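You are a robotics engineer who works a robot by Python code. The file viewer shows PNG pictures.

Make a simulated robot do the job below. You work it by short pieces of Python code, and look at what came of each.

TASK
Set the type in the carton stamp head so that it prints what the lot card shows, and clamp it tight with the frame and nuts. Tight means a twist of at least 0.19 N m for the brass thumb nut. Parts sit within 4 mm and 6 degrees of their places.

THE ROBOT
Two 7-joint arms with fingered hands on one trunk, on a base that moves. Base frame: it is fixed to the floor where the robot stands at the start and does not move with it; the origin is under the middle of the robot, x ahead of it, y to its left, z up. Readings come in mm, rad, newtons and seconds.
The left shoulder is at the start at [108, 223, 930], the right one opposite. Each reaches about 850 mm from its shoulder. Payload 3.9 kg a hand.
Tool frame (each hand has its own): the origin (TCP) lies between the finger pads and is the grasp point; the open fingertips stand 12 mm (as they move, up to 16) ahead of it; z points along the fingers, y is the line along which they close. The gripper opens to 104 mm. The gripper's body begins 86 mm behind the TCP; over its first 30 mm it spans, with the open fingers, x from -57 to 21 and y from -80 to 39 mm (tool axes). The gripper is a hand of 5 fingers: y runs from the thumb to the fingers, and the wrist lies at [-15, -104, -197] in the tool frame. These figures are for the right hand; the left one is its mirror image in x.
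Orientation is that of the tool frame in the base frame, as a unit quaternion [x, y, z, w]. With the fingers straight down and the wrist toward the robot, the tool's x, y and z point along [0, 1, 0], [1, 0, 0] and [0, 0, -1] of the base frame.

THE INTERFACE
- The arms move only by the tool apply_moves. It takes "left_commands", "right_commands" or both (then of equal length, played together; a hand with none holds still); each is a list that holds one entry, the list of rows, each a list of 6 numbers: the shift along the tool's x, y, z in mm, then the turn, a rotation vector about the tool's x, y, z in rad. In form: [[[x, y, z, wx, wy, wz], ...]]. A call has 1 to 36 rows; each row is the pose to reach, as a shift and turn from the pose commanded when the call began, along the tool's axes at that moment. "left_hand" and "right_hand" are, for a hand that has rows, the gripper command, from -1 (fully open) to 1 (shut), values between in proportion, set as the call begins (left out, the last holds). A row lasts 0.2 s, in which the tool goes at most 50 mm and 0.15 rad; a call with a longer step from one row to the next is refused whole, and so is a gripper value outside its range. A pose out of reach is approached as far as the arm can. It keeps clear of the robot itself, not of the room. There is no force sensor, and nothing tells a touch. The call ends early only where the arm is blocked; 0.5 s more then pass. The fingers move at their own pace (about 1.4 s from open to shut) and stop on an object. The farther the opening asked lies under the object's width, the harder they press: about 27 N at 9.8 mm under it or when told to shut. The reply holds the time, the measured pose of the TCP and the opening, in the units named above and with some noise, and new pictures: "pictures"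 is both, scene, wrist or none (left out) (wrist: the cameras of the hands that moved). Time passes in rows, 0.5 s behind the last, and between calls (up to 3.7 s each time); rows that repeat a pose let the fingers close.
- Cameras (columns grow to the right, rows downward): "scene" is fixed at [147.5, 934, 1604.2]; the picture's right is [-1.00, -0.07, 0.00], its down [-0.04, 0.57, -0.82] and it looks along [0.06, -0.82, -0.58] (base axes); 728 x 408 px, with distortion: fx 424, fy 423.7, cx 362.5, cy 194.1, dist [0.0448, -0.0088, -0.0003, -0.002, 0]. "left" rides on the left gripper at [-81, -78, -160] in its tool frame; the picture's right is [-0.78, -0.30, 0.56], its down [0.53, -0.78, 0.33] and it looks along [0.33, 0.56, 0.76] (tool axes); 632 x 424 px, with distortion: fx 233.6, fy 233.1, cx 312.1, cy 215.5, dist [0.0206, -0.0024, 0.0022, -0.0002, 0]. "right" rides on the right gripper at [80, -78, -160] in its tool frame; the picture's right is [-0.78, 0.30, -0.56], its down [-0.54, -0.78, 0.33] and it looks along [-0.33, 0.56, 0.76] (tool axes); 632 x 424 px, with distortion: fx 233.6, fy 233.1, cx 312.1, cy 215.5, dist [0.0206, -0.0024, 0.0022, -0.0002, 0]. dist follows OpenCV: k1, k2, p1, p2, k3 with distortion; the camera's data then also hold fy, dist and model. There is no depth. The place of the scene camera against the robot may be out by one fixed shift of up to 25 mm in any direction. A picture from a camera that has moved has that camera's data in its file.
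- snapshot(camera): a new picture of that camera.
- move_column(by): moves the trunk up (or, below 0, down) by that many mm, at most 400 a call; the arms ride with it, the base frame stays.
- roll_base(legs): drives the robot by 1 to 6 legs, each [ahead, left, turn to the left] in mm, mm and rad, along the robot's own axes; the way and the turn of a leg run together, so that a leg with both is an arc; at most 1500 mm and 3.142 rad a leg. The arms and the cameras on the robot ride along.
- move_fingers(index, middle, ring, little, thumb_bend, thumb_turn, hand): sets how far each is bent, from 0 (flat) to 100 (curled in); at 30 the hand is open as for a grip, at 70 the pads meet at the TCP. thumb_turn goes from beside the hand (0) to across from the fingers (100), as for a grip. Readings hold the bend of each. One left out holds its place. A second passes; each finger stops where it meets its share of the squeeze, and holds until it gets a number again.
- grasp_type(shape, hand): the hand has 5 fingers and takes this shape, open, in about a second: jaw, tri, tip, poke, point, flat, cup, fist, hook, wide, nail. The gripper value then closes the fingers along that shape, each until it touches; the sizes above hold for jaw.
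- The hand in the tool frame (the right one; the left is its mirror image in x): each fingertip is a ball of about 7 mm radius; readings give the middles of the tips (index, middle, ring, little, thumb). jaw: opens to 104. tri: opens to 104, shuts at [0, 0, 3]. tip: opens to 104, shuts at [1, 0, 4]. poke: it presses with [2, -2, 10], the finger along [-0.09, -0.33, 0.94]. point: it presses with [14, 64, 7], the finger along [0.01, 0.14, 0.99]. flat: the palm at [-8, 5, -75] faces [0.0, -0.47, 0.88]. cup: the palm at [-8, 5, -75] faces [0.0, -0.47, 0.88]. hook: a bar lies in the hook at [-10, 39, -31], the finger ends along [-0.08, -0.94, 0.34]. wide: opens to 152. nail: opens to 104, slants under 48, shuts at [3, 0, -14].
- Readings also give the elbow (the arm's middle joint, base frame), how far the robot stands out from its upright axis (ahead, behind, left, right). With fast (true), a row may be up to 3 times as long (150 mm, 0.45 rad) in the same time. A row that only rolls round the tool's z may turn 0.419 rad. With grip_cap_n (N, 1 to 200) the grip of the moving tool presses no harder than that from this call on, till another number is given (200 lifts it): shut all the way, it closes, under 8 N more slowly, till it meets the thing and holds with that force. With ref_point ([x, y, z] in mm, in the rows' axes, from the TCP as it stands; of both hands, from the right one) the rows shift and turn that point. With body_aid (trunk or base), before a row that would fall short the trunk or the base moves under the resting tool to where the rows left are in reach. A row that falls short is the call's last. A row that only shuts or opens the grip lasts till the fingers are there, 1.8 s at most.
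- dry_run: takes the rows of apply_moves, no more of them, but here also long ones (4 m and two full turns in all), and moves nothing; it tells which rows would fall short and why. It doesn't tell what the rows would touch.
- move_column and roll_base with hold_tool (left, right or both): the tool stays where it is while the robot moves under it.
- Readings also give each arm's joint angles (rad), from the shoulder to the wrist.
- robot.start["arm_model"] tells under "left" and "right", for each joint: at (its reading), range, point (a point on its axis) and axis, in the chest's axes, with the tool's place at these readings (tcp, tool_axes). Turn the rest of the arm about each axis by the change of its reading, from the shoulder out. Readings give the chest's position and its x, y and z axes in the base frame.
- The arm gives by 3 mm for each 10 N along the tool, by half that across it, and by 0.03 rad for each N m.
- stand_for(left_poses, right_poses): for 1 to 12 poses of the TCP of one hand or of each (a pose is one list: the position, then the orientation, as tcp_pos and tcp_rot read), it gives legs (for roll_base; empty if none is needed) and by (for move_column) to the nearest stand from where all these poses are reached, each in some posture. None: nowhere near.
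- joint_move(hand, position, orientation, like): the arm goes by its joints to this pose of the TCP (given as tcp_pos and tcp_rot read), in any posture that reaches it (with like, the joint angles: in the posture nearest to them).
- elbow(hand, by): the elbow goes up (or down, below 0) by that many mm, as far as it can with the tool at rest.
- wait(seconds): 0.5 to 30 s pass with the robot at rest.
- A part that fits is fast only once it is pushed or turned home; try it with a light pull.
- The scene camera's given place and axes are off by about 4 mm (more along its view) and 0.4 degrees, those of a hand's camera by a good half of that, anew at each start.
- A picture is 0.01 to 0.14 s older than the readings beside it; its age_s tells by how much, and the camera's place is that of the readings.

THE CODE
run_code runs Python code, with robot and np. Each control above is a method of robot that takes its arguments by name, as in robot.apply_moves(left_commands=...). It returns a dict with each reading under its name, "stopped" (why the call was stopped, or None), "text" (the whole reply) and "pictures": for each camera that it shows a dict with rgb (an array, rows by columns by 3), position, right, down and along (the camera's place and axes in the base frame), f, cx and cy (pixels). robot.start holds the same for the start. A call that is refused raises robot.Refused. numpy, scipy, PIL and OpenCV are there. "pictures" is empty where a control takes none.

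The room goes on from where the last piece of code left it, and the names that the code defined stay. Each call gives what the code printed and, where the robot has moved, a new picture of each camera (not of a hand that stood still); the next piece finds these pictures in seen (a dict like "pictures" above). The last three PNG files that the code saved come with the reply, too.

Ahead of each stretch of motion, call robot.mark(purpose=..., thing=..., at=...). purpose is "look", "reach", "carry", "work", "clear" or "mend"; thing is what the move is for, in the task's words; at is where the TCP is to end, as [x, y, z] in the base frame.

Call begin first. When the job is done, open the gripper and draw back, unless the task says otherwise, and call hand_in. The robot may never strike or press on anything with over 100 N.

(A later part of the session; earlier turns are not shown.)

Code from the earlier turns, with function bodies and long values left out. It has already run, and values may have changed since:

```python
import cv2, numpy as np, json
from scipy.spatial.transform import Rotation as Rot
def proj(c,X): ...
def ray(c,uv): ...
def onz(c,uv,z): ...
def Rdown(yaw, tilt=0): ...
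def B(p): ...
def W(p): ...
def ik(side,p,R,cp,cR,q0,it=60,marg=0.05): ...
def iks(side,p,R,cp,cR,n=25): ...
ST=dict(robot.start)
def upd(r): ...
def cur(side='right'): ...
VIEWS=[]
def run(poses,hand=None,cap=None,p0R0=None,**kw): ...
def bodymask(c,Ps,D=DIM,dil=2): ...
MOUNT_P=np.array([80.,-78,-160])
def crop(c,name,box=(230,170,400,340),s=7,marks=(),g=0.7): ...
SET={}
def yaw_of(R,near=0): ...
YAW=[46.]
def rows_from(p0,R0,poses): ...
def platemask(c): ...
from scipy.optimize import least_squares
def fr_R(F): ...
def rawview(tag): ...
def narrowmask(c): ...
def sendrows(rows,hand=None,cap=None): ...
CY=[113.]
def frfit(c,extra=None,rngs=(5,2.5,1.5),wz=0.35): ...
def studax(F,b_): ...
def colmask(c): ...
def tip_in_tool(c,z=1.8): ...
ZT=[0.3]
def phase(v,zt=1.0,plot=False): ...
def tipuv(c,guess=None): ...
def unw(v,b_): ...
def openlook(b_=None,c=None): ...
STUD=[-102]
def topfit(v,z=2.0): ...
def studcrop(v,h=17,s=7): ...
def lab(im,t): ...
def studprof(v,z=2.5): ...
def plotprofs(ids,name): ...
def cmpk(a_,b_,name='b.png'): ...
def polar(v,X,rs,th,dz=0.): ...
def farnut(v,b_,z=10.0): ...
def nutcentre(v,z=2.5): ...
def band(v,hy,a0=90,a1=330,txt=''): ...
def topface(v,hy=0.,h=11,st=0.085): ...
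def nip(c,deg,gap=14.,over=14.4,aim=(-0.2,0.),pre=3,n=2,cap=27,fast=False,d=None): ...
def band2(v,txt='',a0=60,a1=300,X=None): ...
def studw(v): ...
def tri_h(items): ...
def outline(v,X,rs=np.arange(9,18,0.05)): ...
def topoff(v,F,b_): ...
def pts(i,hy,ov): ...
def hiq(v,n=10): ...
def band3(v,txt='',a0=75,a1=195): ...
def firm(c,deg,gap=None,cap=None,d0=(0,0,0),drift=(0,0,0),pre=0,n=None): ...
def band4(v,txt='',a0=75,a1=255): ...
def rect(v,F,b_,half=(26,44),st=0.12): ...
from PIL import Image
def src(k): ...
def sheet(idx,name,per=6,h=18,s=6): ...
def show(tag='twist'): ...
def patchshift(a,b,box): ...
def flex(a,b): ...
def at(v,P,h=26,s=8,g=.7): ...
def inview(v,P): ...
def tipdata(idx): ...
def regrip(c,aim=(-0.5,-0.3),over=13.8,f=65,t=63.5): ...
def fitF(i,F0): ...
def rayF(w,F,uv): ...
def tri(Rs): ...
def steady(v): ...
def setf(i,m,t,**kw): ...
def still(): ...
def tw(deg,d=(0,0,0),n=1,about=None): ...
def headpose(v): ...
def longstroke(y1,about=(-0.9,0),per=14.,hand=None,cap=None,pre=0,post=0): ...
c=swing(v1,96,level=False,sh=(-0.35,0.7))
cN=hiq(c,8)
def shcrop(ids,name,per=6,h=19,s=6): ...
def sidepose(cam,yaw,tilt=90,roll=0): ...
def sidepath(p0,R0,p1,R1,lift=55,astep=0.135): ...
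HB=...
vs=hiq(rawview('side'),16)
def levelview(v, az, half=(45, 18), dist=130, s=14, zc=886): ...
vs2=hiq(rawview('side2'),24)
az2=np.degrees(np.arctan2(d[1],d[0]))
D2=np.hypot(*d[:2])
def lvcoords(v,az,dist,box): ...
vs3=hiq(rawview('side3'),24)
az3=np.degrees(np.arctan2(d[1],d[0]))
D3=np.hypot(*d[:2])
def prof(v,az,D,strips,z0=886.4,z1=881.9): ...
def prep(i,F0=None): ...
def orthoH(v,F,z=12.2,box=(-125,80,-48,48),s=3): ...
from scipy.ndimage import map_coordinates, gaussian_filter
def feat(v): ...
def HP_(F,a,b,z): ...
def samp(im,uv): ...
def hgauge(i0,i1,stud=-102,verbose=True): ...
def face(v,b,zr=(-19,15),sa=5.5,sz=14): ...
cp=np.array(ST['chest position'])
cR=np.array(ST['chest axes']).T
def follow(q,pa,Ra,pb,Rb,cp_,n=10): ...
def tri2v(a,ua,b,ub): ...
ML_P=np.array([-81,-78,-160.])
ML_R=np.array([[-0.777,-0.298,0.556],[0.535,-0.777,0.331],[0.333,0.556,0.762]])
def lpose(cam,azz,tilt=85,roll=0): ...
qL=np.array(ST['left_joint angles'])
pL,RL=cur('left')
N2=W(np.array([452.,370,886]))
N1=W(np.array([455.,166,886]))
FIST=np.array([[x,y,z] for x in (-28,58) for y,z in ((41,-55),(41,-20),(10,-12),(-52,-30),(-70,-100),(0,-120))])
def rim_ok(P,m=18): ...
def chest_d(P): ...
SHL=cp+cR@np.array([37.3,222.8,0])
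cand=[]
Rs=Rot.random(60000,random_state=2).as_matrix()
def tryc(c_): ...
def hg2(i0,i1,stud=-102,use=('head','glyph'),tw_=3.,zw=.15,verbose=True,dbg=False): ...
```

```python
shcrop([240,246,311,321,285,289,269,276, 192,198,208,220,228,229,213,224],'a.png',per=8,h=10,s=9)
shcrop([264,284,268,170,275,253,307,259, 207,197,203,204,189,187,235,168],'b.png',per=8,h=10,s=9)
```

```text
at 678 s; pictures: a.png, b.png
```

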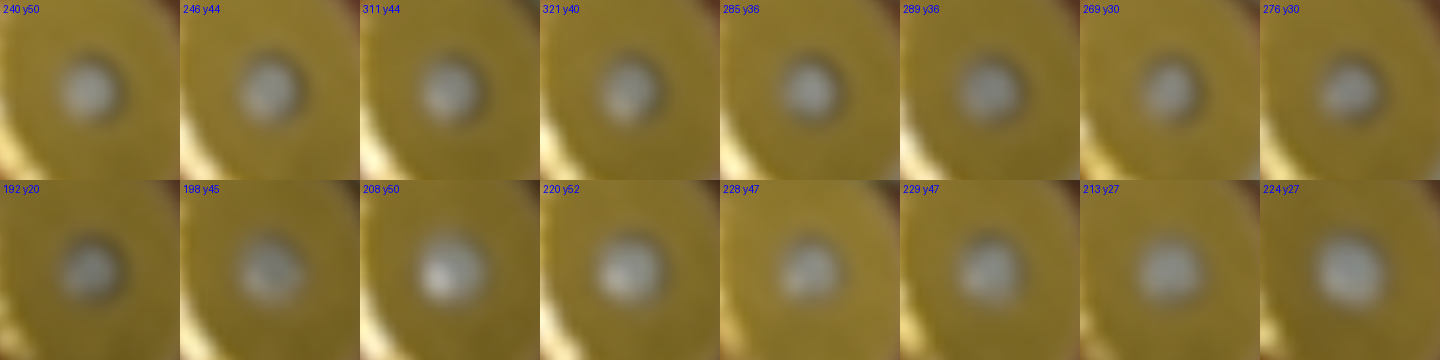

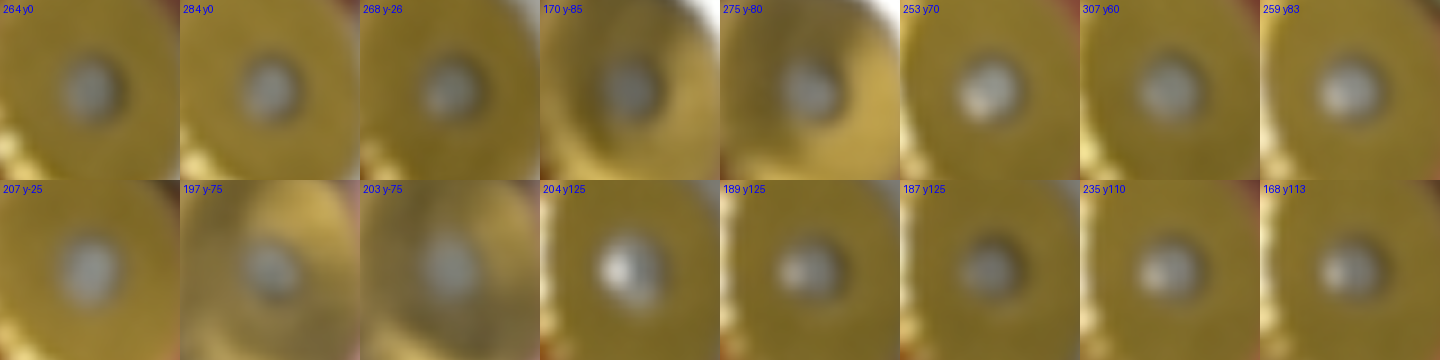

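```python
for i in list(range(162,171,2))+[169]+list(range(180,344)):
    v=VIEWS[i]; T=v['tips'][[0,1,4]]; sp=(T[0,1]+T[1,1])/2-T[2,1]
    if sp>34: continue
    try: n_=tip_in_tool(prep(i),2.0)[1][:2].round(1)
    except Exception: n_=None
    print(i,v['tag'],'y%.0f'%yaw_of(v['R'],20),'z%.1f'%v['tcp'][2],' '.join('(%.0f,%.0f,%.0f)'%tuple(t) for t in T),'sp%.0f'%sp,n_)
```

```text
162 end R y-85 z895.9 (9,14,4) (-9,13,4) (0,-16,2) sp30 [0.2 1.4]
164 end y-98 z895.2 (9,11,4) (-9,15,3) (1,-17,2) sp30 [ -2.9 -13.7]
166 end y-98 z895.6 (10,12,3) (-9,16,5) (-0,-16,3) sp31 [ -4.  -12.5]
169 end y-85 z895.8 (9,11,4) (-9,15,4) (-2,-18,2) sp30 [-3.  1.]
180 end y-75 z897.6 (8,16,4) (-10,13,3) (0,-16,2) sp31 [1.6 1.6]
182 end y-75 z895.5 (10,13,4) (-10,13,3) (-1,-18,2) sp31 [-0.5  0.6]
184 end y-75 z896.9 (9,12,4) (-8,14,3) (-1,-18,2) sp31 [-0.5  0.3]
186 end y-75 z897.5 (8,13,5) (-9,14,4) (-1,-17,1) sp30 [-0.7  0.8]
188 end y-75 z897.2 (9,15,4) (-10,14,4) (-0,-16,3) sp31 [0.5 1.3]
190 end y-75 z895.7 (5,-2,2) (-10,2,1) (-1,1,-2) sp-1 [  4.  -10.5]
193 slid L y15 z895.7 (9,14,5) (-8,12,3) (-0,-18,3) sp31 [ 1.1 -0.5]
194 twist y-3 z895.3 (10,13,4) (-9,12,3) (-0,-18,3) sp31 [0.2 0. ]
195 twist y-39 z896.5 (10,12,4) (-9,13,3) (-1,-19,3) sp31 [ 0.1 -0.5]
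196 twist y-75 z896.4 (10,12,4) (-9,13,3) (-2,-18,3) sp30 [ 0.2 -0.2]
199 twist y15 z895.9 (8,15,3) (-8,14,4) (0,-17,2) sp31 [-0.1  1.4]
200 twist y-15 z895.8 (8,14,3) (-8,14,3) (-1,-17,2) sp31 [-0.2  1.5]
201 twist y-45 z896.6 (8,14,3) (-8,14,3) (-1,-17,2) sp31 [-0.4  1.6]
202 twist y-75 z896.5 (9,14,3) (-10,14,3) (0,-15,2) sp28 [-0.2  0.6]
205 twist y25 z895.5 (9,14,4) (-10,15,3) (-3,-17,3) sp31 [-1.2  1.3]
206 twist y-25 z894.4 (10,9,3) (-9,14,4) (4,-12,2) sp23 [-3.8  2.5]
210 twist y40 z894.4 (9,16,4) (-9,17,2) (-1,-15,2) sp31 [-0.3  2.6]
211 twist y33 z895.3 (9,15,3) (-10,18,1) (-4,-16,2) sp32 [-1.5  3. ]
212 twist y27 z895.4 (9,15,3) (-10,18,1) (-5,-14,2) sp30 [-1.6  3.1]
214 twist y7 z894.4 (8,15,2) (-9,18,3) (-3,-15,2) sp31 [-2.6  3. ]
215 twist y-1 z895.0 (8,15,2) (-9,18,3) (-2,-15,1) sp32 [-2.4  3. ]
216 twist y-11 z894.9 (8,15,2) (-9,18,3) (-2,-15,1) sp32 [-2.3  3.3]
217 twist y-17 z894.9 (8,16,3) (-9,18,3) (-2,-15,1) sp32 [-2.   3.3]
218 twist y-37 z895.7 (7,10,2) (-8,9,0) (10,2,-4) sp7 [ 1.9 -4.8]
221 slid L y47 z895.4 (8,12,3) (-9,13,4) (1,-12,2) sp24 [-1.1  2.3]
223 twist y27 z894.9 (10,14,4) (-10,12,4) (-3,-12,2) sp25 [2.2 2.1]
230 twist y25 z896.1 (9,12,3) (-10,13,3) (-6,-8,1) sp21 [-0.8  4.5]
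233 pinch y25 z895.6 (9,10,1) (-10,12,2) (5,-2,-3) sp13 [-2.3 -3.2]
237 twist y90 z898.3 (9,12,3) (-9,12,3) (-1,-16,2) sp28 [-0.3 -0.1]
238 twist y70 z898.3 (9,12,3) (-9,12,4) (-1,-16,2) sp28 [-0.8 -0.2]
239 twist y50 z895.7 (8,10,3) (-9,11,3) (-1,-14,2) sp24 [-0.6  0.9]
241 twist y40 z897.0 (7,3,2) (-8,11,5) (7,-3,-1) sp10 [ 1.8 -0.5]
243 twist y60 z894.8 (9,11,4) (-10,10,3) (-1,-14,2) sp24 [0.6 0.4]
244 twist y52 z895.2 (10,11,4) (-9,10,4) (-2,-16,3) sp26 [ 1.  -0.2]
245 twist y44 z895.6 (8,12,4) (-9,10,4) (-3,-16,3) sp27 [ 2.3 -0.9]
247 twist y-22 z896.1 (9,12,3) (-9,11,3) (-4,-14,1) sp25 [ 1.6 -0. ]
248 twist y-29 z896.0 (9,12,3) (-9,10,3) (-5,-12,0) sp23 [1.8 1. ]
250 twist y50 z897.1 (8,14,4) (-8,16,4) (-1,-19,4) sp34 [ 1.1 -0.3]
251 twist y13 z896.5 (8,14,4) (-9,14,2) (-6,-19,2) sp33 [ 2.1 -1.4]
252 twist y-24 z896.0 (9,11,4) (-9,14,3) (2,-15,3) sp27 [-2.  -0.4]
254 twist y18 z897.2 (9,13,4) (-9,12,4) (-2,-16,3) sp28 [ 2.1 -1.3]
255 twist y-65 z898.0 (9,13,4) (-9,12,4) (-0,-16,2) sp29 [ 0.6 -0.3]
257 twist y38 z896.3 (9,12,4) (-9,7,2) (-7,-8,-0) sp17 [ 7.5 -1.3]
261 twist y8 z896.0 (9,13,5) (-9,13,4) (-3,-18,3) sp31 [ 1.8 -0.3]
265 slid R y0 z896.7 (9,12,3) (-8,12,3) (-4,-14,2) sp26 [1.7 0.4]
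266 twist y-22 z897.0 (9,13,4) (-10,14,4) (-4,-16,2) sp29 [ 1.9 -0.6]
267 twist y-26 z896.9 (8,13,4) (-10,14,4) (-4,-16,2) sp29 [ 1.6 -0.3]
270 twist y0 z896.3 (10,12,4) (-8,16,4) (-2,-16,2) sp30 [-1.7  0.8]
271 twist y-5 z896.6 (9,12,4) (-9,15,4) (-1,-14,3) sp28 [-1.4  1.1]
272 twist y-27 z895.5 (9,12,4) (-9,12,4) (-3,-13,2) sp26 [0.1 1.4]
273 pull y-27 z896.5 (9,12,4) (-9,12,4) (-0,-16,3) sp28 [0.7 0.3]
274 twist y-80 z897.6 (9,12,4) (-9,12,4) (-4,-16,3) sp28 [2.3 0.5]
277 grip y30 z896.3 (9,13,4) (-9,12,3) (-2,-13,2) sp26 [-0.6  2.3]
278 twist y25 z896.4 (9,10,4) (-9,12,3) (-5,-12,2) sp23 [-0.5  2.3]
279 twist y20 z896.6 (9,12,2) (-9,12,3) (-5,-12,2) sp24 [-0.5  2.2]
280 twist y15 z896.6 (9,12,3) (-9,12,3) (-1,-12,2) sp25 [0.4 2.9]
281 twist y10 z896.1 (8,12,4) (-9,12,3) (-5,-11,2) sp23 [1.2 1.7]
282 twist y5 z896.4 (9,12,4) (-10,12,4) (-6,-12,2) sp24 [0.9 1.2]
283 twist y0 z896.8 (9,12,4) (-10,12,4) (-4,-14,1) sp26 [0.4 1.6]
286 twist y24 z895.3 (9,15,2) (-10,15,2) (-8,-16,1) sp31 [-0.8  2. ]
287 twist y12 z896.9 (8,15,3) (-10,4,-2) (-2,-2,-2) sp11 [-5.6  1.8]
290 grip y36 z896.4 (6,14,4) (-12,13,4) (-0,-18,3) sp31 [-0.7 -0.7]
291 twist y28 z895.9 (6,14,4) (-11,14,4) (-1,-17,2) sp31 [-1.  -0.3]
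292 twist y20 z896.2 (7,14,3) (-11,14,4) (-1,-19,2) sp32 [-1.1 -0.8]
293 twist y8 z896.0 (7,14,3) (-11,14,4) (-0,-18,2) sp32 [-1.2 -0.2]
294 twist y-4 z896.0 (7,14,3) (-11,14,4) (-0,-18,2) sp32 [-1.5 -0.1]
295 twist y-16 z894.3 (7,14,4) (-11,14,4) (-0,-18,2) sp32 [-1.3 -0.1]
296 twist y-48 z898.1 (5,15,5) (-12,14,5) (0,-18,4) sp32 [0.8 0.1]
297 twist y-80 z895.9 (6,13,5) (-10,14,4) (-0,-17,3) sp31 [-0.1  1. ]
299 grip y96 z897.4 (6,15,4) (-11,14,4) (1,-19,3) sp33 [-0.1 -0.4]
300 twist y54 z896.9 (6,14,4) (-11,14,4) (1,-17,3) sp31 [ 0.2 -1. ]
301 twist y12 z896.3 (6,13,3) (-11,14,4) (1,-16,4) sp30 [-0.5  0.6]
302 twist y4 z896.2 (5,14,4) (-9,14,4) (1,-19,3) sp33 [-0.6  0.3]
303 twist y-4 z896.7 (6,13,5) (-11,14,4) (0,-17,4) sp30 [-0.5  0.2]
304 hold y-4 z896.1 (6,14,2) (-10,14,3) (0,-17,2) sp30 [-0.6  0.7]
305 hold y-4 z896.5 (6,13,5) (-10,14,3) (0,-18,3) sp32 [-0.6  0.5]
306 hold y-4 z895.9 (6,13,5) (-11,14,4) (0,-18,3) sp31 [-1.   0.7]
308 grip y60 z895.2 (8,15,4) (-9,15,3) (-0,-15,3) sp30 [-0.3  0.9]
309 twist y52 z897.3 (6,12,4) (-11,10,4) (-1,-17,3) sp29 [-0.2 -1. ]
310 twist y44 z895.5 (3,19,5) (-13,13,3) (0,-15,1) sp31 [ 1.4 -0. ]
311 open y44 z896.6 (6,17,5) (-12,12,4) (3,-19,3) sp33 [-0.7  0.5]
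312 grip y44 z897.1 (5,15,4) (-12,14,4) (0,-17,2) sp31 [-0.8  0. ]
313 twist y32 z897.6 (6,14,5) (-12,14,4) (1,-17,2) sp31 [-0.7  0.2]
314 twist y20 z898.0 (4,14,4) (-12,14,4) (2,-17,4) sp31 [-0.1 -0.2]
315 twist y8 z896.1 (7,13,4) (-12,14,4) (0,-17,2) sp31 [-0.6  0.1]
316 hold y8 z896.6 (4,14,5) (-12,14,4) (2,-17,2) sp31 [-0.7 -0.1]
317 hold y8 z896.2 (6,14,3) (-12,14,4) (1,-17,3) sp31 [-0.8  0.1]
318 hold y8 z896.2 (7,13,3) (-12,14,4) (1,-17,3) sp31 [-0.6  0.2]
319 hold y8 z896.6 (6,14,4) (-12,14,4) (1,-18,4) sp32 [-0.7 -0.1]
320 hold y8 z896.3 (6,14,4) (-12,14,4) (1,-17,3) sp31 [-0.8  0.1]
324 grip y40 z897.8 (6,14,4) (-10,14,4) (1,-17,4) sp31 [-1.6  0.1]
325 hold y40 z897.7 (6,14,4) (-10,14,4) (1,-17,4) sp31 [-1.7  0.2]
326 grip y40 z898.0 (7,14,4) (-10,14,4) (1,-18,3) sp31 [-1.8 -0.4]
327 hold y40 z897.9 (7,14,4) (-10,14,4) (1,-18,3) sp31 [-1.7  0.1]
328 twist y32 z897.9 (7,12,4) (-10,14,4) (1,-16,3) sp29 [-2.  -0.1]
329 twist y24 z896.7 (6,14,3) (-10,14,4) (1,-16,3) sp30 [-2.  -0.6]
330 twist y16 z896.8 (6,14,4) (-11,12,4) (1,-16,3) sp29 [-2.4 -0.1]
331 twist y8 z896.9 (6,14,4) (-12,14,4) (1,-16,3) sp30 [-1.7  0.2]
332 grip y8 z896.6 (6,13,4) (-11,13,4) (-0,-14,3) sp28 [-1.8  0.7]
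333 hold y8 z897.0 (5,12,5) (-12,12,5) (0,-16,4) sp28 [-2.1 -0.5]
341 strokeend y-75 z897.6 (6,13,5) (-11,11,4) (-0,-16,3) sp28 [-0.2  1. ]
343 strokeend y43 z898.5 (6,13,4) (-11,12,4) (2,-14,4) sp27 [0.2 0.3]
at 678 s; pictures: none, as the robot has not moved
```

```python
for nm,px_,z in [('white thing foot',(222,45),0),('white thing foot2',(192,25),0),('base front',(191,175),120),('base front',(180,135),120),('base front',(170,225),120),('base left',(140,105),120),('cabinet foot',(312,107),0),('cab foot2',(243,38),0)]:
    print(nm,B(onz(cN,np.array(px_,float),z)).round(0))
cl=robot.snapshot(camera='left')['pictures']['left']
for nm,px_,z in [('cab bottom',(420,368),100),('cab bottom',(580,341),100),('leg foot',(620,356),0),('handle',(285,376),500)]:
    print(nm,B(onz(cl,np.array(px_,float),z)).round(0))
print('robot',B(np.r_[ST['robot x, y, heading'][:2],0]).round(0),ST['stands out'])
Image.fromarray(cN['rgb'][:260,:400]).resize((1200,780),Image.BICUBIC).save('a.png')
import itertools
print([ (k,v) for k,v in robot.start.items() if k in ('stands out','robot x, y, heading')])
print([ (i,VIEWS[i]['tag']) for i in range(0,14)])
```

```text
white thing foot [-277. 1480.    0.]
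white thing foot2 [-438. 1419.    0.]
base front [181. 572. 120.]
base front [ 39. 690. 120.]
base front [259. 362. 120.]
base left [-130.  685.  120.]
cabinet foot [ 360. 1696.    0.]
cab foot2 [-262. 1692.    0.]
cab bottom [ 415. 1036.  100.]
cab bottom [413. 546. 100.]
leg foot [385. 475.   0.]
handle [ 362. 1382.  500.]
robot [  1. 358.   0.] [471.0, 453.0, 616.0, 616.0]
[('robot x, y, heading', [-0.0, 1.9, 0.0]), ('stands out', [569.0, 452.0, 481.0, 470.0])]
[(0, 'start'), (1, 'after roll'), (2, 'tip'), (3, 'mid'), (4, 'hover L'), (5, 'at L'), (6, 'grip L'), (7, 'hover slot'), (8, 'in slot'), (9, 'seated'), (10, 'released'), (11, 'hover 22'), (12, 'at 22'), (13, 'grip 22')]
at 678 s; pictures: a.png
```

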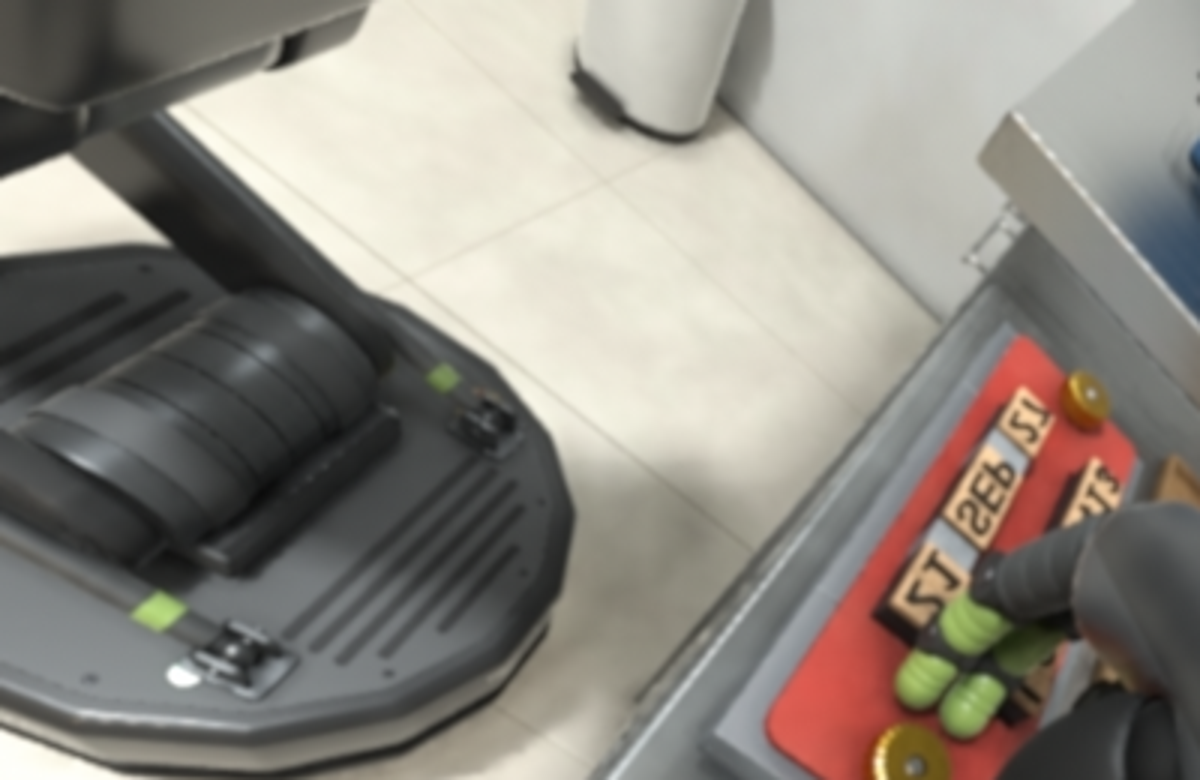

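```python
p0,R0=cur(); robot.mark(purpose='look',thing='brass thumb nut',at=[float(x) for x in p0+W(np.array([-4,188.,0]))])
r=upd(robot.roll_base(legs=[[18.7,187.1,0]])); print(r['stopped'],r['robot x, y, heading'],B(np.array(r['right_tcp_pos'])),r['time_s'])
vl=hiq(rawview('sideL'),24); VIEWS[-1]=vl; print(B(vl['position']))
NUT2=W(np.array([452.5,370.3,888])); d=B(NUT2-vl['position']); azl=np.degrees(np.arctan2(d[1],d[0])); Dl=np.hypot(*d[:2]); print(azl,Dl)
Image.fromarray(levelview(vl,azl,(25,12),Dl,28,888)).save('a.png')
Image.fromarray(levelview(vl,azl-12,(85,26),Dl,9,884)).save('b.png')
```

```text
None [165.7, 520.6, -0.187] [466.19  394.888 967.1  ] 680.1
[349.905 264.478 884.033]
45.887042484439334 147.3912712874397
at 680 s; pictures: scene, right, left, a.png, b.png
```

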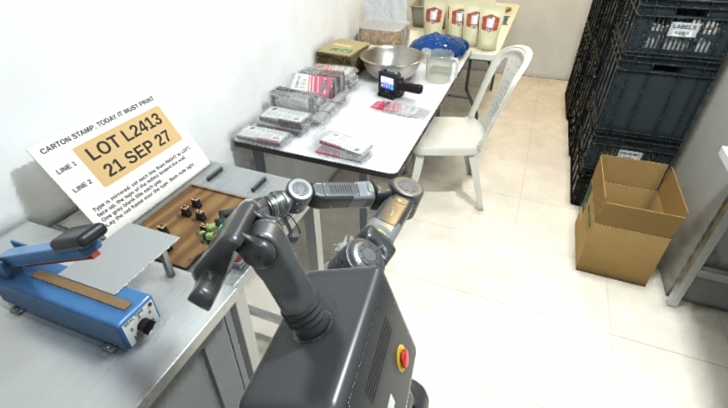

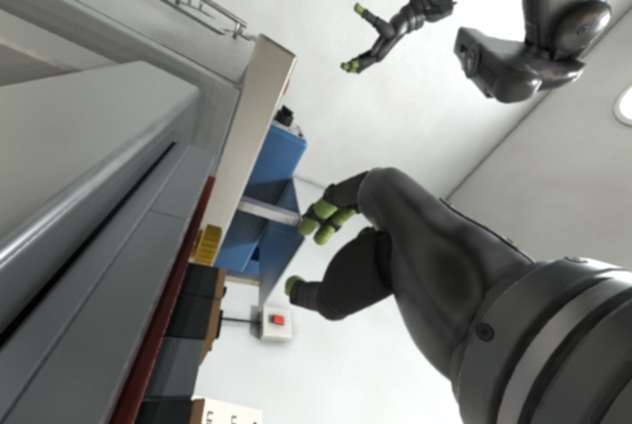

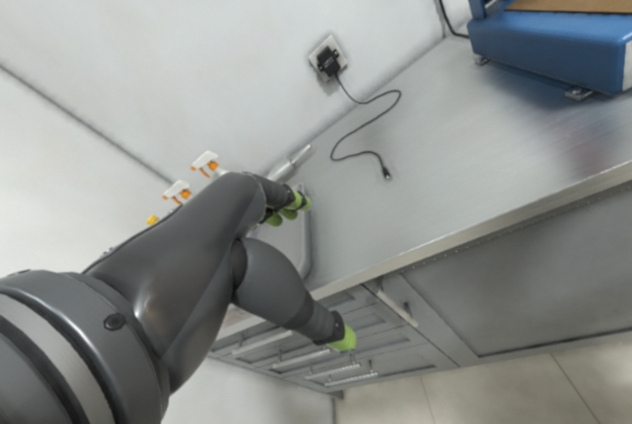

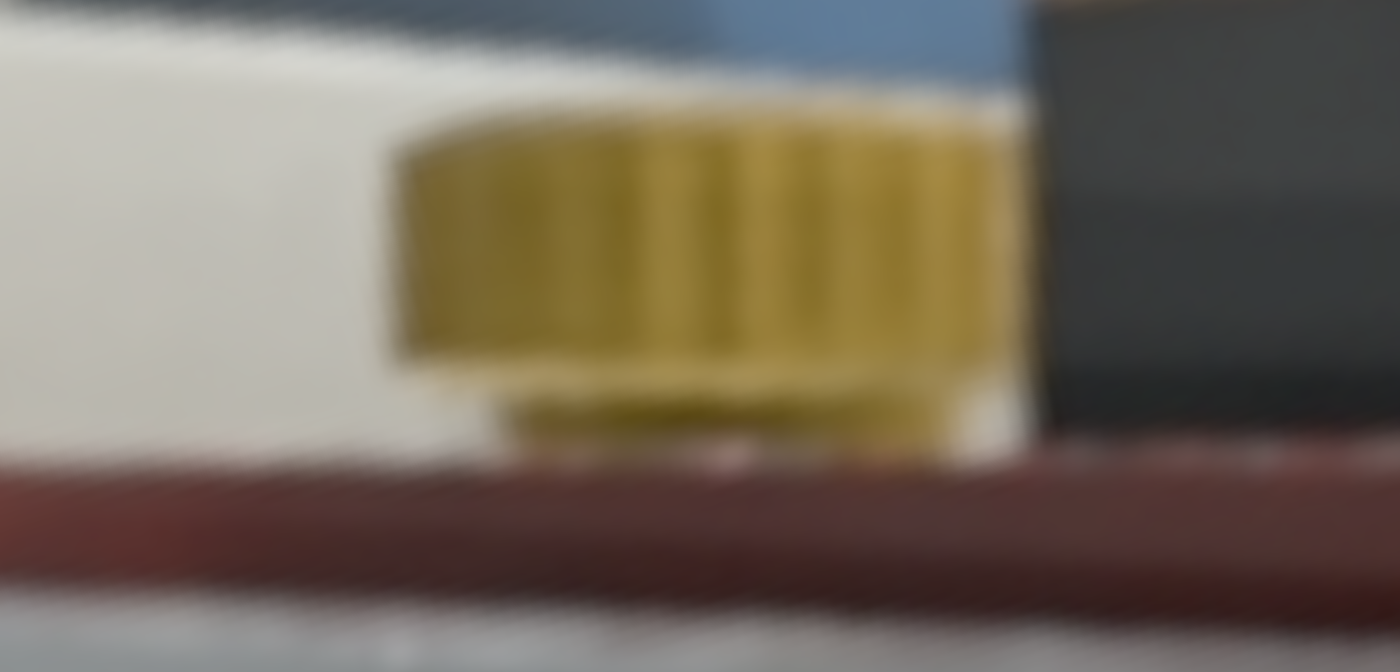

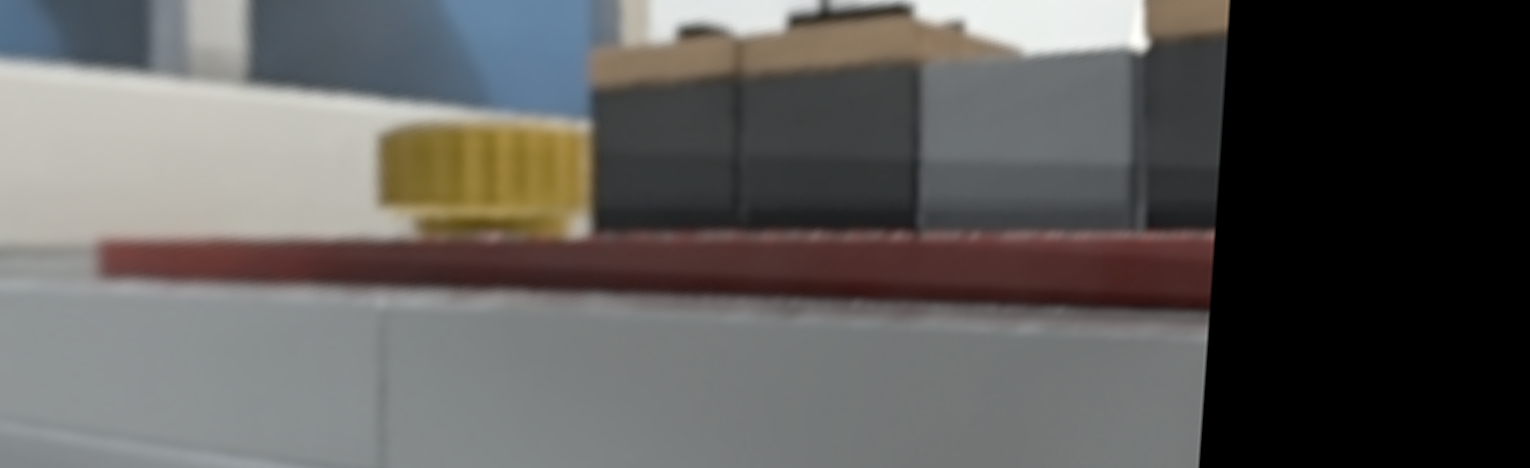

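```python
prof(vl,azl,Dl,[(-22,-13),(-6,-3),(-1,3),(4.5,8),(14,24)],886.4,882.1)
def vprof(v,az,D,a,b,zs):
    x,z,rgb=lvcoords(v,az,D,(150,190,250,340)); k=(x>a)&(x<b); w=np.exp(-((z[k][None]-zs[:,None])/0.16)**2)+1e-30; return (w@rgb[k])/w.sum(1)[:,None]
zs=np.arange(899,878,-.05)
img=np.full((420*2,1200,3),255,np.uint8)
for j,(v,az_,D_,x0) in enumerate(((vs2,az2,D2,.2),(vs3,az3,D3,-.3),(vl,azl,Dl,1.))):
    P=vprof(v,az_,D_,x0-5,x0+5,zs); yel=(P[:,1]-P[:,2])/(P.mean(1)+20); red=(P[:,0]-P[:,1])/(P.mean(1)+20); Y=P.mean(1)
    def cross(y,lo,hi,a,b):
        k=(zs<hi)&(zs>lo); m=(a+b)/2; yy=y[k]; i=np.nonzero(np.diff(np.sign(yy-m)))[0]; return zs[k][i].round(2)
    ye=P[:,1]-P[:,2]; g=lambda y,z:y[np.argmin(abs(zs-z))]
    print(j,'cam z %.2f D %.1f'%(v['position'][2],D_),'top(chroma)',cross(ye,894,898.5,g(ye,898.3),g(ye,893.5)),'top(blue)',cross(P[:,2],894,897,P[(zs<898)&(zs>896),2].max(),g(P[:,2],893.5)),'chamfer peak',zs[(zs<888)&(zs>885)][P[(zs<888)&(zs>885),2].argmax()].round(2),'collar bottom',cross(ye,882.5,885,g(ye,885),g(ye,882.3)),'frame bottom',cross(P[:,2],877,881.5,g(P[:,2],881),P[zs<880,2].max()))
    for y,off,sc,col in ((Y,0,1.5,(0,0,0)),(ye,0,4,(200,150,0)),(P[:,0]-P[:,1],0,4,(255,0,0))):
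        cv2.polylines(img,[np.c_[j*400+y*sc,np.arange(len(zs))*2].astype(np.int32)],False,col,1)
for z in range(879,899): cv2.line(img,(0,int((899-z)*40)),(1200,int((899-z)*40)),(200,200,255),1); cv2.putText(img,str(z),(350,int((899-z)*40)),0,.4,(0,0,255))
Image.fromarray(img).save('a.png')
```

```text
z       (-22, -13)      (-6, -3)       (-1, 3)      (4.5, 8)      (14, 24)
886.40 163 160 149   130 108  59   129 104  48   121  98  44    16  18  18
886.15 163 160 149   122 101  54   119  96  42   114  92  39    16  17  17
885.90 163 159 148   109  89  45   102  82  32   109  87  35    15  17  17
885.65 162 159 148    95  76  35    87  68  22   101  79  28    16  16  17
885.40 162 159 148    82  65  25    72  54  13    93  72  23    16  16  16
885.15 163 159 149    74  57  20    64  47  11    96  74  24    18  16  16
884.90 163 159 148    71  54  19    62  45  15    92  70  23    21  17  17
884.65 163 158 147    71  54  22    66  48  22    98  74  28    28  21  20
884.40 160 153 144    76  56  28    76  57  36    95  70  31    40  28  27
884.15 153 144 135    83  61  37    82  62  44    97  70  34    50  35  33
883.90 141 129 121    80  58  37    90  68  55    90  64  36    59  40  39
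883.65 123 109 102    82  58  42    87  65  55    84  57  34    65  43  41
883.40 102  85  79    71  47  35    79  56  49    74  47  32    64  40  38
883.15  83  62  58    67  42  33    68  45  40    66  39  28    61  36  34
882.90  67  44  41    57  33  27    59  35  32    58  32  25    56  31  30
882.65  60  35  32    53  29  24    52  29  26    54  29  24    54  29  27
882.40  57  30  28    50  27  24    49  26  25    52  28  25    52  28  26
882.15  57  29  27    49  27  24    48  26  24    51  28  26    51  27  26
0 cam z 884.23 D 128.9 top(chroma) [896.5] top(blue) [896.5] chamfer peak 886.7 collar bottom [884.15] frame bottom [879.]
1 cam z 883.33 D 135.4 top(chroma) [896.4] top(blue) [896.3] chamfer peak 886.45 collar bottom [884.05] frame bottom [878.95]
2 cam z 884.03 D 147.4 top(chroma) [896.5] top(blue) [895.9] chamfer peak 886.55 collar bottom [884.] frame bottom [878.3]
at 680 s; pictures: a.png
```

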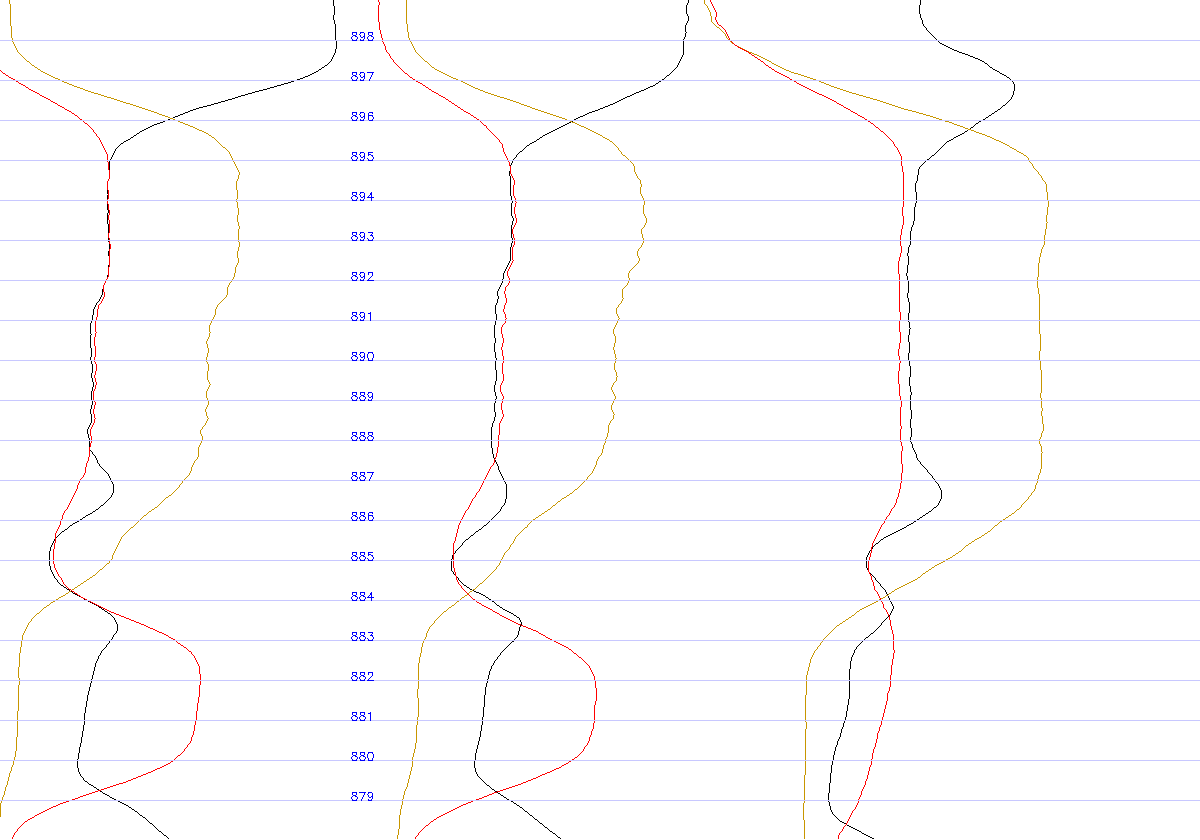

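```python
def plate_clear(p,R):
    P=B(p+HB@R.T); q=np.maximum(np.c_[492-P[:,0],448-P[:,1],np.abs(P[:,2]-982)-2],0); 
    # sample the hull edges too
    Q=np.array([a+(b-a)*s for a in P for b in P for s in (0,.25,.5)]); q=np.maximum(np.c_[492-Q[:,0],448-Q[:,1],np.abs(Q[:,2]-982)-2],0); return np.linalg.norm(q,axis=1).min()
def backpath(p0,R0,p1,R1,lift=22,astep=0.135):
    rv=Rot.from_matrix(R0.T@R1).as_rotvec(); n=int(np.ceil(np.linalg.norm(rv)/astep*1.2)); t=np.arange(1,n+1)/n; t=0.6*t+0.4*(3*t*t-2*t**3); out=[]
    for s in t:
        p=p0+(p1-p0)*np.array([min(1,s*1.5),min(1,s*1.5),s**2.2]); out.append((p,R0@Rot.from_rotvec(rv*s).as_matrix()))
    return out
p0,R0=cur(); OFF=c['tcp']-c['tp']; print(OFF)
p1=W(np.array([452.5,370.3,912.])); R1=Rdown(96); ps=backpath(p0,R0,p1,R1)
print(np.array([np.r_[B(a+b@MOUNT_P),B(a),(a+HB@b.T)[:,2].min(),plate_clear(a,b)] for a,b in ps]).round(0))
print(robot.dry_run(right_commands=[rows_from(p0,R0,ps)])['text'][:200])
print([(y,round(plate_clear(W(np.array([452.5,370.3,897.])),Rdown(y)))) for y in range(-90,125,15)])
```

```text
[1.748 0.885 0.738]
[[ 341.  260.  896.  465.  393.  967.  937.   37.]
 [ 334.  257.  911.  464.  391.  967.  940.   37.]
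 [ 327.  253.  928.  463.  388.  966.  938.   38.]
 [ 321.  251.  947.  461.  386.  964.  937.   39.]
 [ 318.  249.  967.  459.  383.  962.  935.   40.]
 [ 316.  248.  987.  458.  380.  959.  932.   43.]
 [ 318.  248. 1006.  456.  376.  955.  929.   42.]
 [ 321.  250. 1023.  454.  373.  950.  926.   40.]
 [ 328.  253. 1038.  452.  370.  944.  922.   35.]
 [ 338.  259. 1050.  452.  370.  938.  918.   27.]
 [ 349.  266. 1060.  452.  370.  931.  914.   17.]
 [ 360.  273. 1066.  452.  370.  924.  909.   15.]
 [ 371.  279. 1070.  452.  370.  918.  905.   14.]
 [ 381.  284. 1072.  452.  370.  912.  901.   13.]]
every row is in reach
right fingertips at the last pose, as now bent (base frame): [[541.0, 238.0, 909.0], [558.0, 234.0, 908.0], [567.0, 200.0, 968.0], [578.0, 197.0, 974.0], [539.0, 187.0, 909.0]]
[(-90, 30), (-75, 37), (-60, 49), (-45, 61), (-30, 64), (-15, 63), (0, 54), (15, 39), (30, 27), (45, 23), (60, 33), (75, 25), (90, 18), (105, 5), (120, 19)]
at 680 s; pictures: scene
```

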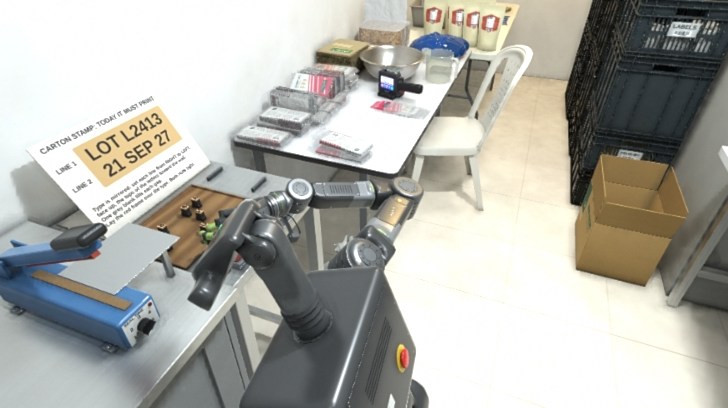

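```python
p1=W(np.array([452.5,370.3,912.])); R1=Rdown(90); ps=backpath(p0,R0,p1,R1)
print(min(plate_clear(a,b) for a,b in ps)); assert 'every row' in robot.dry_run(right_commands=[rows_from(p0,R0,ps)])['text']
robot.mark(purpose='reach',thing='brass thumb nut',at=[float(x) for x in W(np.array([452.5,370.3,897.]))])
r=run(ps); CY[0]=90; YAW[0]=90; STUD[0]=102
c=rawview('hover nut L'); F,M=frfit(c,colmask(c),(6,4,2,1.2),0.05); c['F']=F; ax=studax(F,102)
print('over',c['tp'][2]-F[2],'axis in tool',(c['tR'].T@(ax+[0,0,12]-c['tp'])).round(2),'tool z',B(c['tR'][:,2]).round(3))
Image.fromarray(c['rgb']).resize((1264,848),Image.BICUBIC).save('h.png')
crop(c,'a.png',box=(245,195,365,315),s=8,g=.6,marks=[proj(c,ax+[0,0,12.2])[None]])
```

```text
18.610548084352637
t 683.4 B [452.5 370.9 909.1] err [ 0.   0.6 -2.9] rot err deg [0.19 0.26 0.05] gap 36.8 tips [8.8, 24.1, 2.5] [-0.8, -26.2, 3.0] q [2.264, 1.211, -1.407, 1.948, 2.26, -1.44, -0.585] stopped None
frame [454.45 268.61 882.4  -89.5 ] 25 sd [1.25 3.03 6.   0.09] rms 0.04
over 27.726071379795144 axis in tool [-1.5   0.33 15.72] tool z [-0.005  0.003 -1.   ]
at 683 s; pictures: scene, right, h.png, a.png
```

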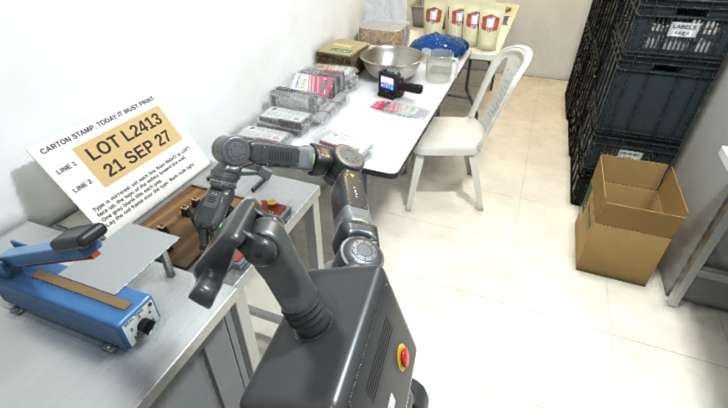

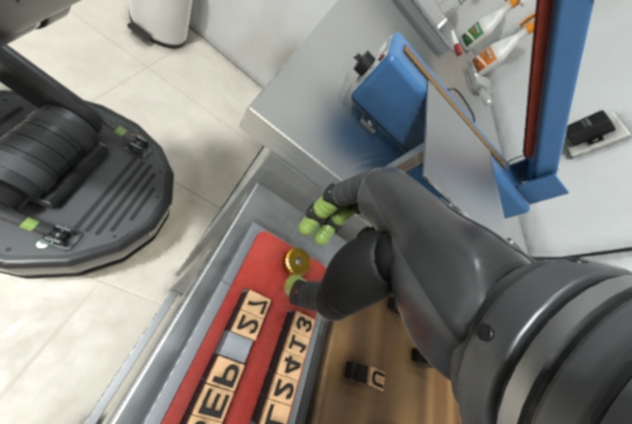

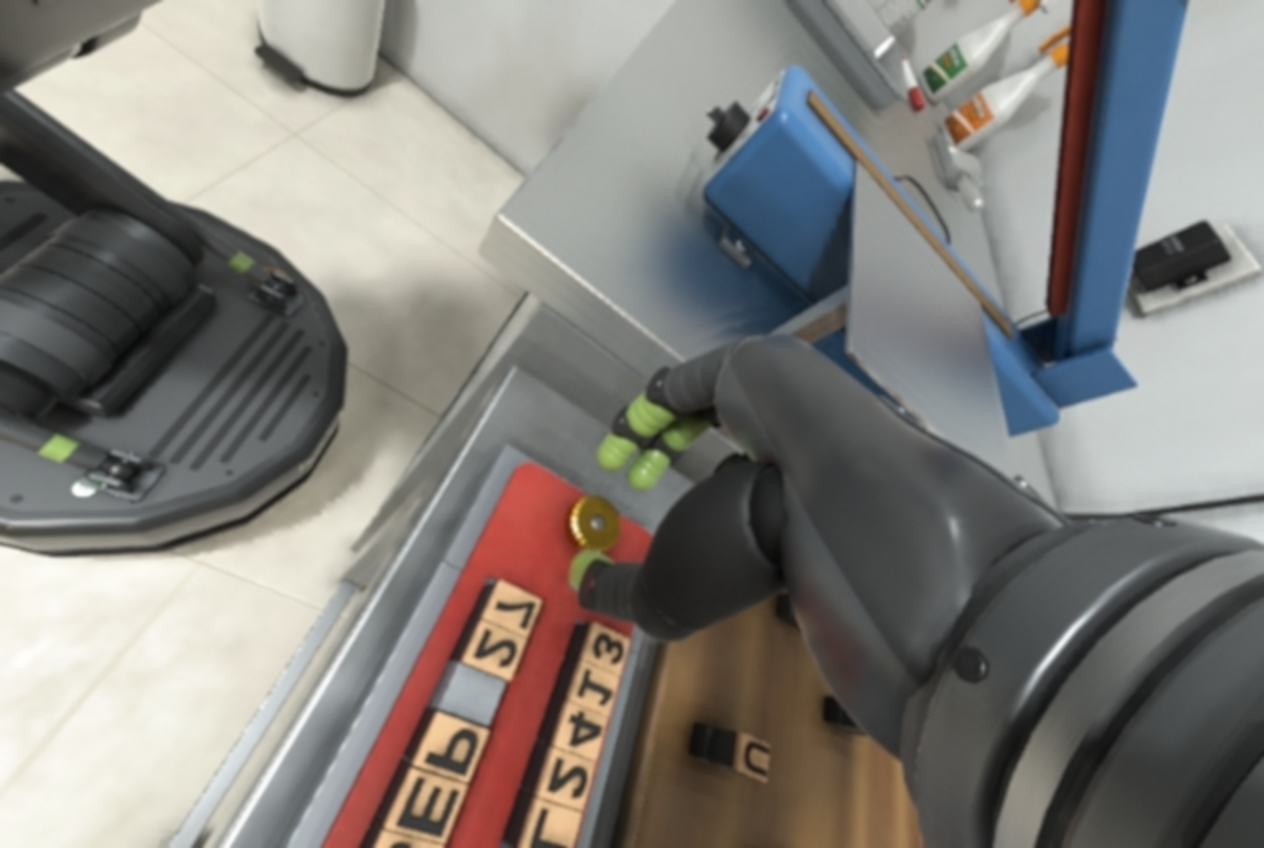

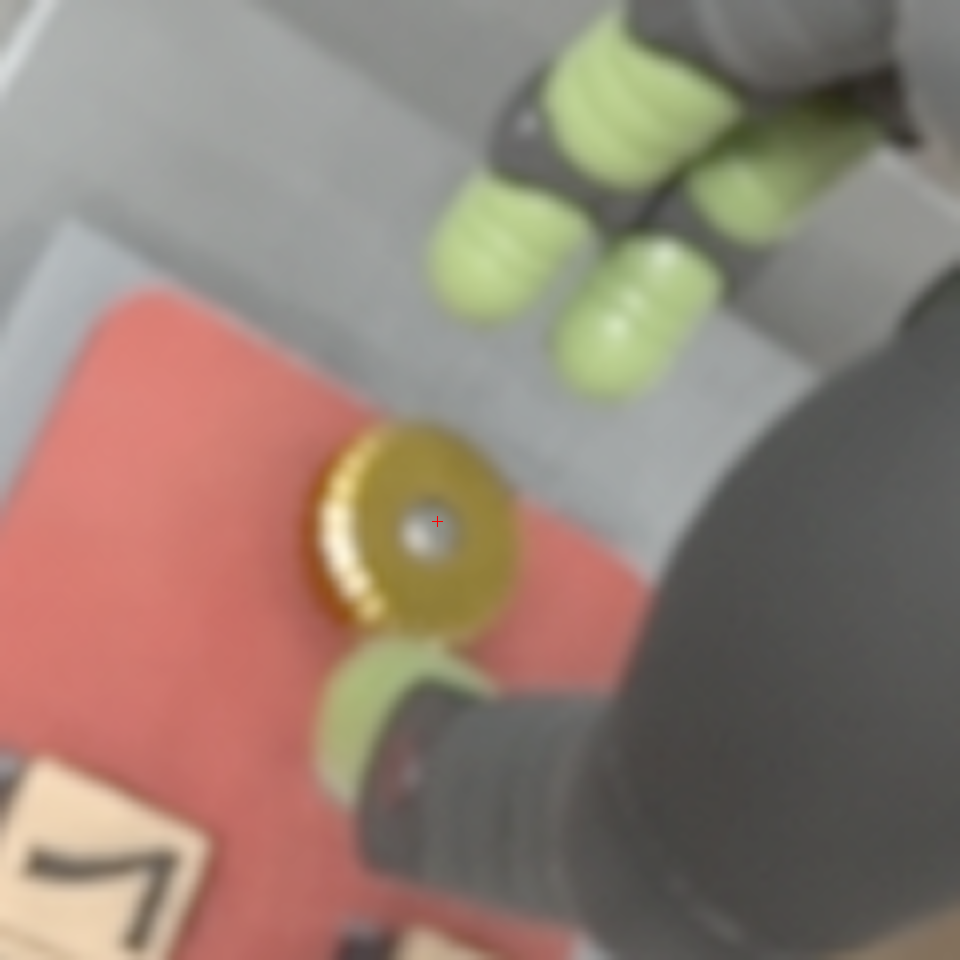

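```python
m=narrowmask(c)|colmask(c)|platemask(c); m2=bodymask(c,list(SET.values()),dil=1)
im=c['rgb'].copy(); im[m]=im[m]*.4; im[m2]=im[m2]*.5+np.array([0,0,100]); Image.fromarray(im).resize((1264,848)).save('h.png')
```

```text
at 683 s; pictures: h.png
```

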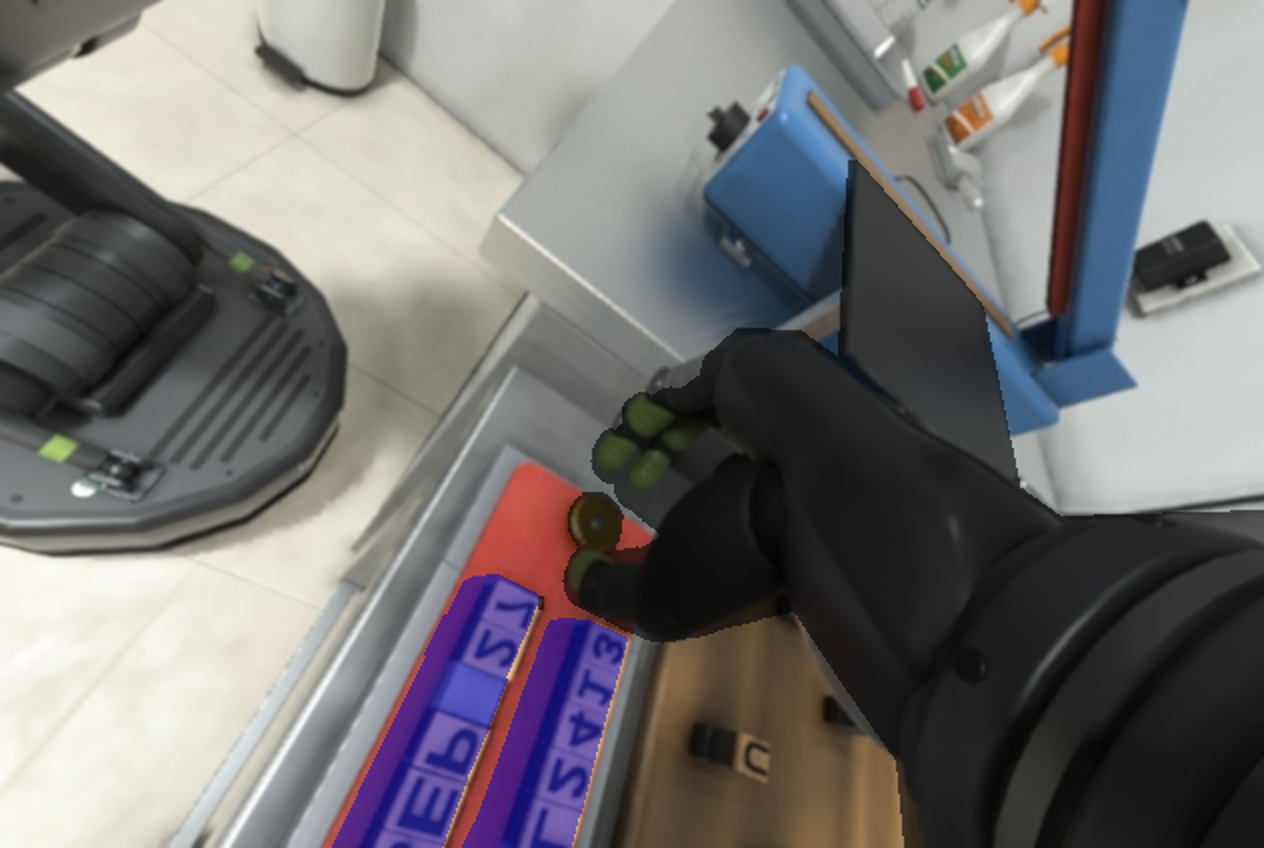

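```python
def glyphpose(v1,F1,iref=204,stud=102):
    v0=prep(iref); F0=v0['F']; f0,f1=feat(v0),feat(v1); dil=lambda m:cv2.dilate(m.astype(np.uint8),np.ones((5,5),np.uint8))>0
    m0=dil(narrowmask(v0)); m1=dil(narrowmask(v1)); S=[]
    for bc in (-21,21):
        a,b=np.meshgrid(np.arange(-62,62,.8),bc+np.arange(-6.5,6.6,.8)); a=a.ravel(); b=b.ravel(); u0=proj(v0,HP_(F0,a,b,12.3)); u1=proj(v1,HP_(F1,a,b,12.3)); ok=np.ones(len(a),bool)
        for u,m in ((u0,m0),(u1,m1)):
            ins=(u[:,0]>8)&(u[:,0]<623)&(u[:,1]>8)&(u[:,1]<415); ui=np.clip(u.round().astype(int),0,[631,423]); ok&=ins&~m[ui[:,1],ui[:,0]]
        if ok.sum()>100: S.append((a[ok],b[ok],u0[ok]))
    x=np.array(F1[:4],float)
    for sg in (2.,1.,.01):
        i0=gaussian_filter(f0['Y'],sg); i1=gaussian_filter(f1['Y'],sg)
        def res(x):
            out=[]
            for a,b,u0 in S:
                t=samp(i0,u0); s=samp(i1,proj(v1,HP_(np.r_[x,0,0],a,b,12.3))); A=np.c_[s,np.ones(len(s)),a/50]; out.append(A@np.linalg.lstsq(A,t,rcond=None)[0]-t)
            return np.concatenate(out)
        s=least_squares(lambda d:res(x+d),np.zeros(4),loss='soft_l1',f_scale=.05,x_scale=.1); x=x+s.x
    return np.r_[x,0,0],np.sqrt(np.mean(s.fun**2)),[len(q[0]) for q in S]
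for ref in (204,189,187):
    Fg,rms,n=glyphpose(c,F,ref); print(ref,Fg[:4].round(2),'rms %.3f'%rms,n,'over %.2f'%(c['tp'][2]-Fg[2]),'ref over %.2f'%(VIEWS[ref]['tp'][2]-VIEWS[ref]['F'][2]))
ov=c['tp'][2]-Fg[2]; uv=tipuv(c,(298,261.5)); X=np.array(onz(c,uv,Fg[2]+12.2)).ravel(); print(uv,(c['tR'].T@(X-c['tp'])).round(2))
```

```text
204 [454.6  266.83 882.98 -89.71] rms 0.079 [1473, 1305] over 27.15 ref over 13.24
189 [455.15 268.2  882.19 -90.37] rms 0.079 [1473, 1305] over 27.94 ref over 14.84
187 [455.16 266.46 882.83 -89.88] rms 0.077 [1473, 1305] over 27.30 ref over 14.35
[298.09  260.929] [-0.67 -1.4  15.09]
at 683 s; pictures: none, as the robot has not moved
```

```python
r=sendrows([np.r_[0.15,-0.6,7,0,0,0],np.r_[0.2,-0.8,11,0,0,0],np.r_[0.2,-0.8,12.6,0,0,0]])
def look2L(tag='open',F0=None,zt=None):
    v=hiq(rawview(tag),8); VIEWS[-1]=v; Fs_=[glyphpose(v,F0 if F0 is not None else Fg,ref)[0] for ref in (204,189)]; v['F']=np.mean(Fs_,0); v['over']=v['tp'][2]-v['F'][2]; ZT[0]=v['over']-12.2; v['n_']=tip_in_tool(v,ZT[0])[1]
    print('F',v['F'][:4].round(2),'over %.2f'%v['over'],'nut',v['n_'][:2],'knurl %.1f %.1f %.1f'%phase(v,ZT[0]+.7),studw(v),'tcp',B(v['tcp']).round(1)); return v
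c=look2L(); K2=[c]
crop(c,'a.png',box=(255,195,355,295),s=8,g=.6)
```

```text
F [455.65 268.21 882.53 -90.18] over 15.58 nut [-1.79 -1.04] knurl 1.5 1.3 3.6 (np.float64(8.2), 23) tcp [450.4 370.8 898.4]
at 684 s; pictures: scene, right, a.png
```

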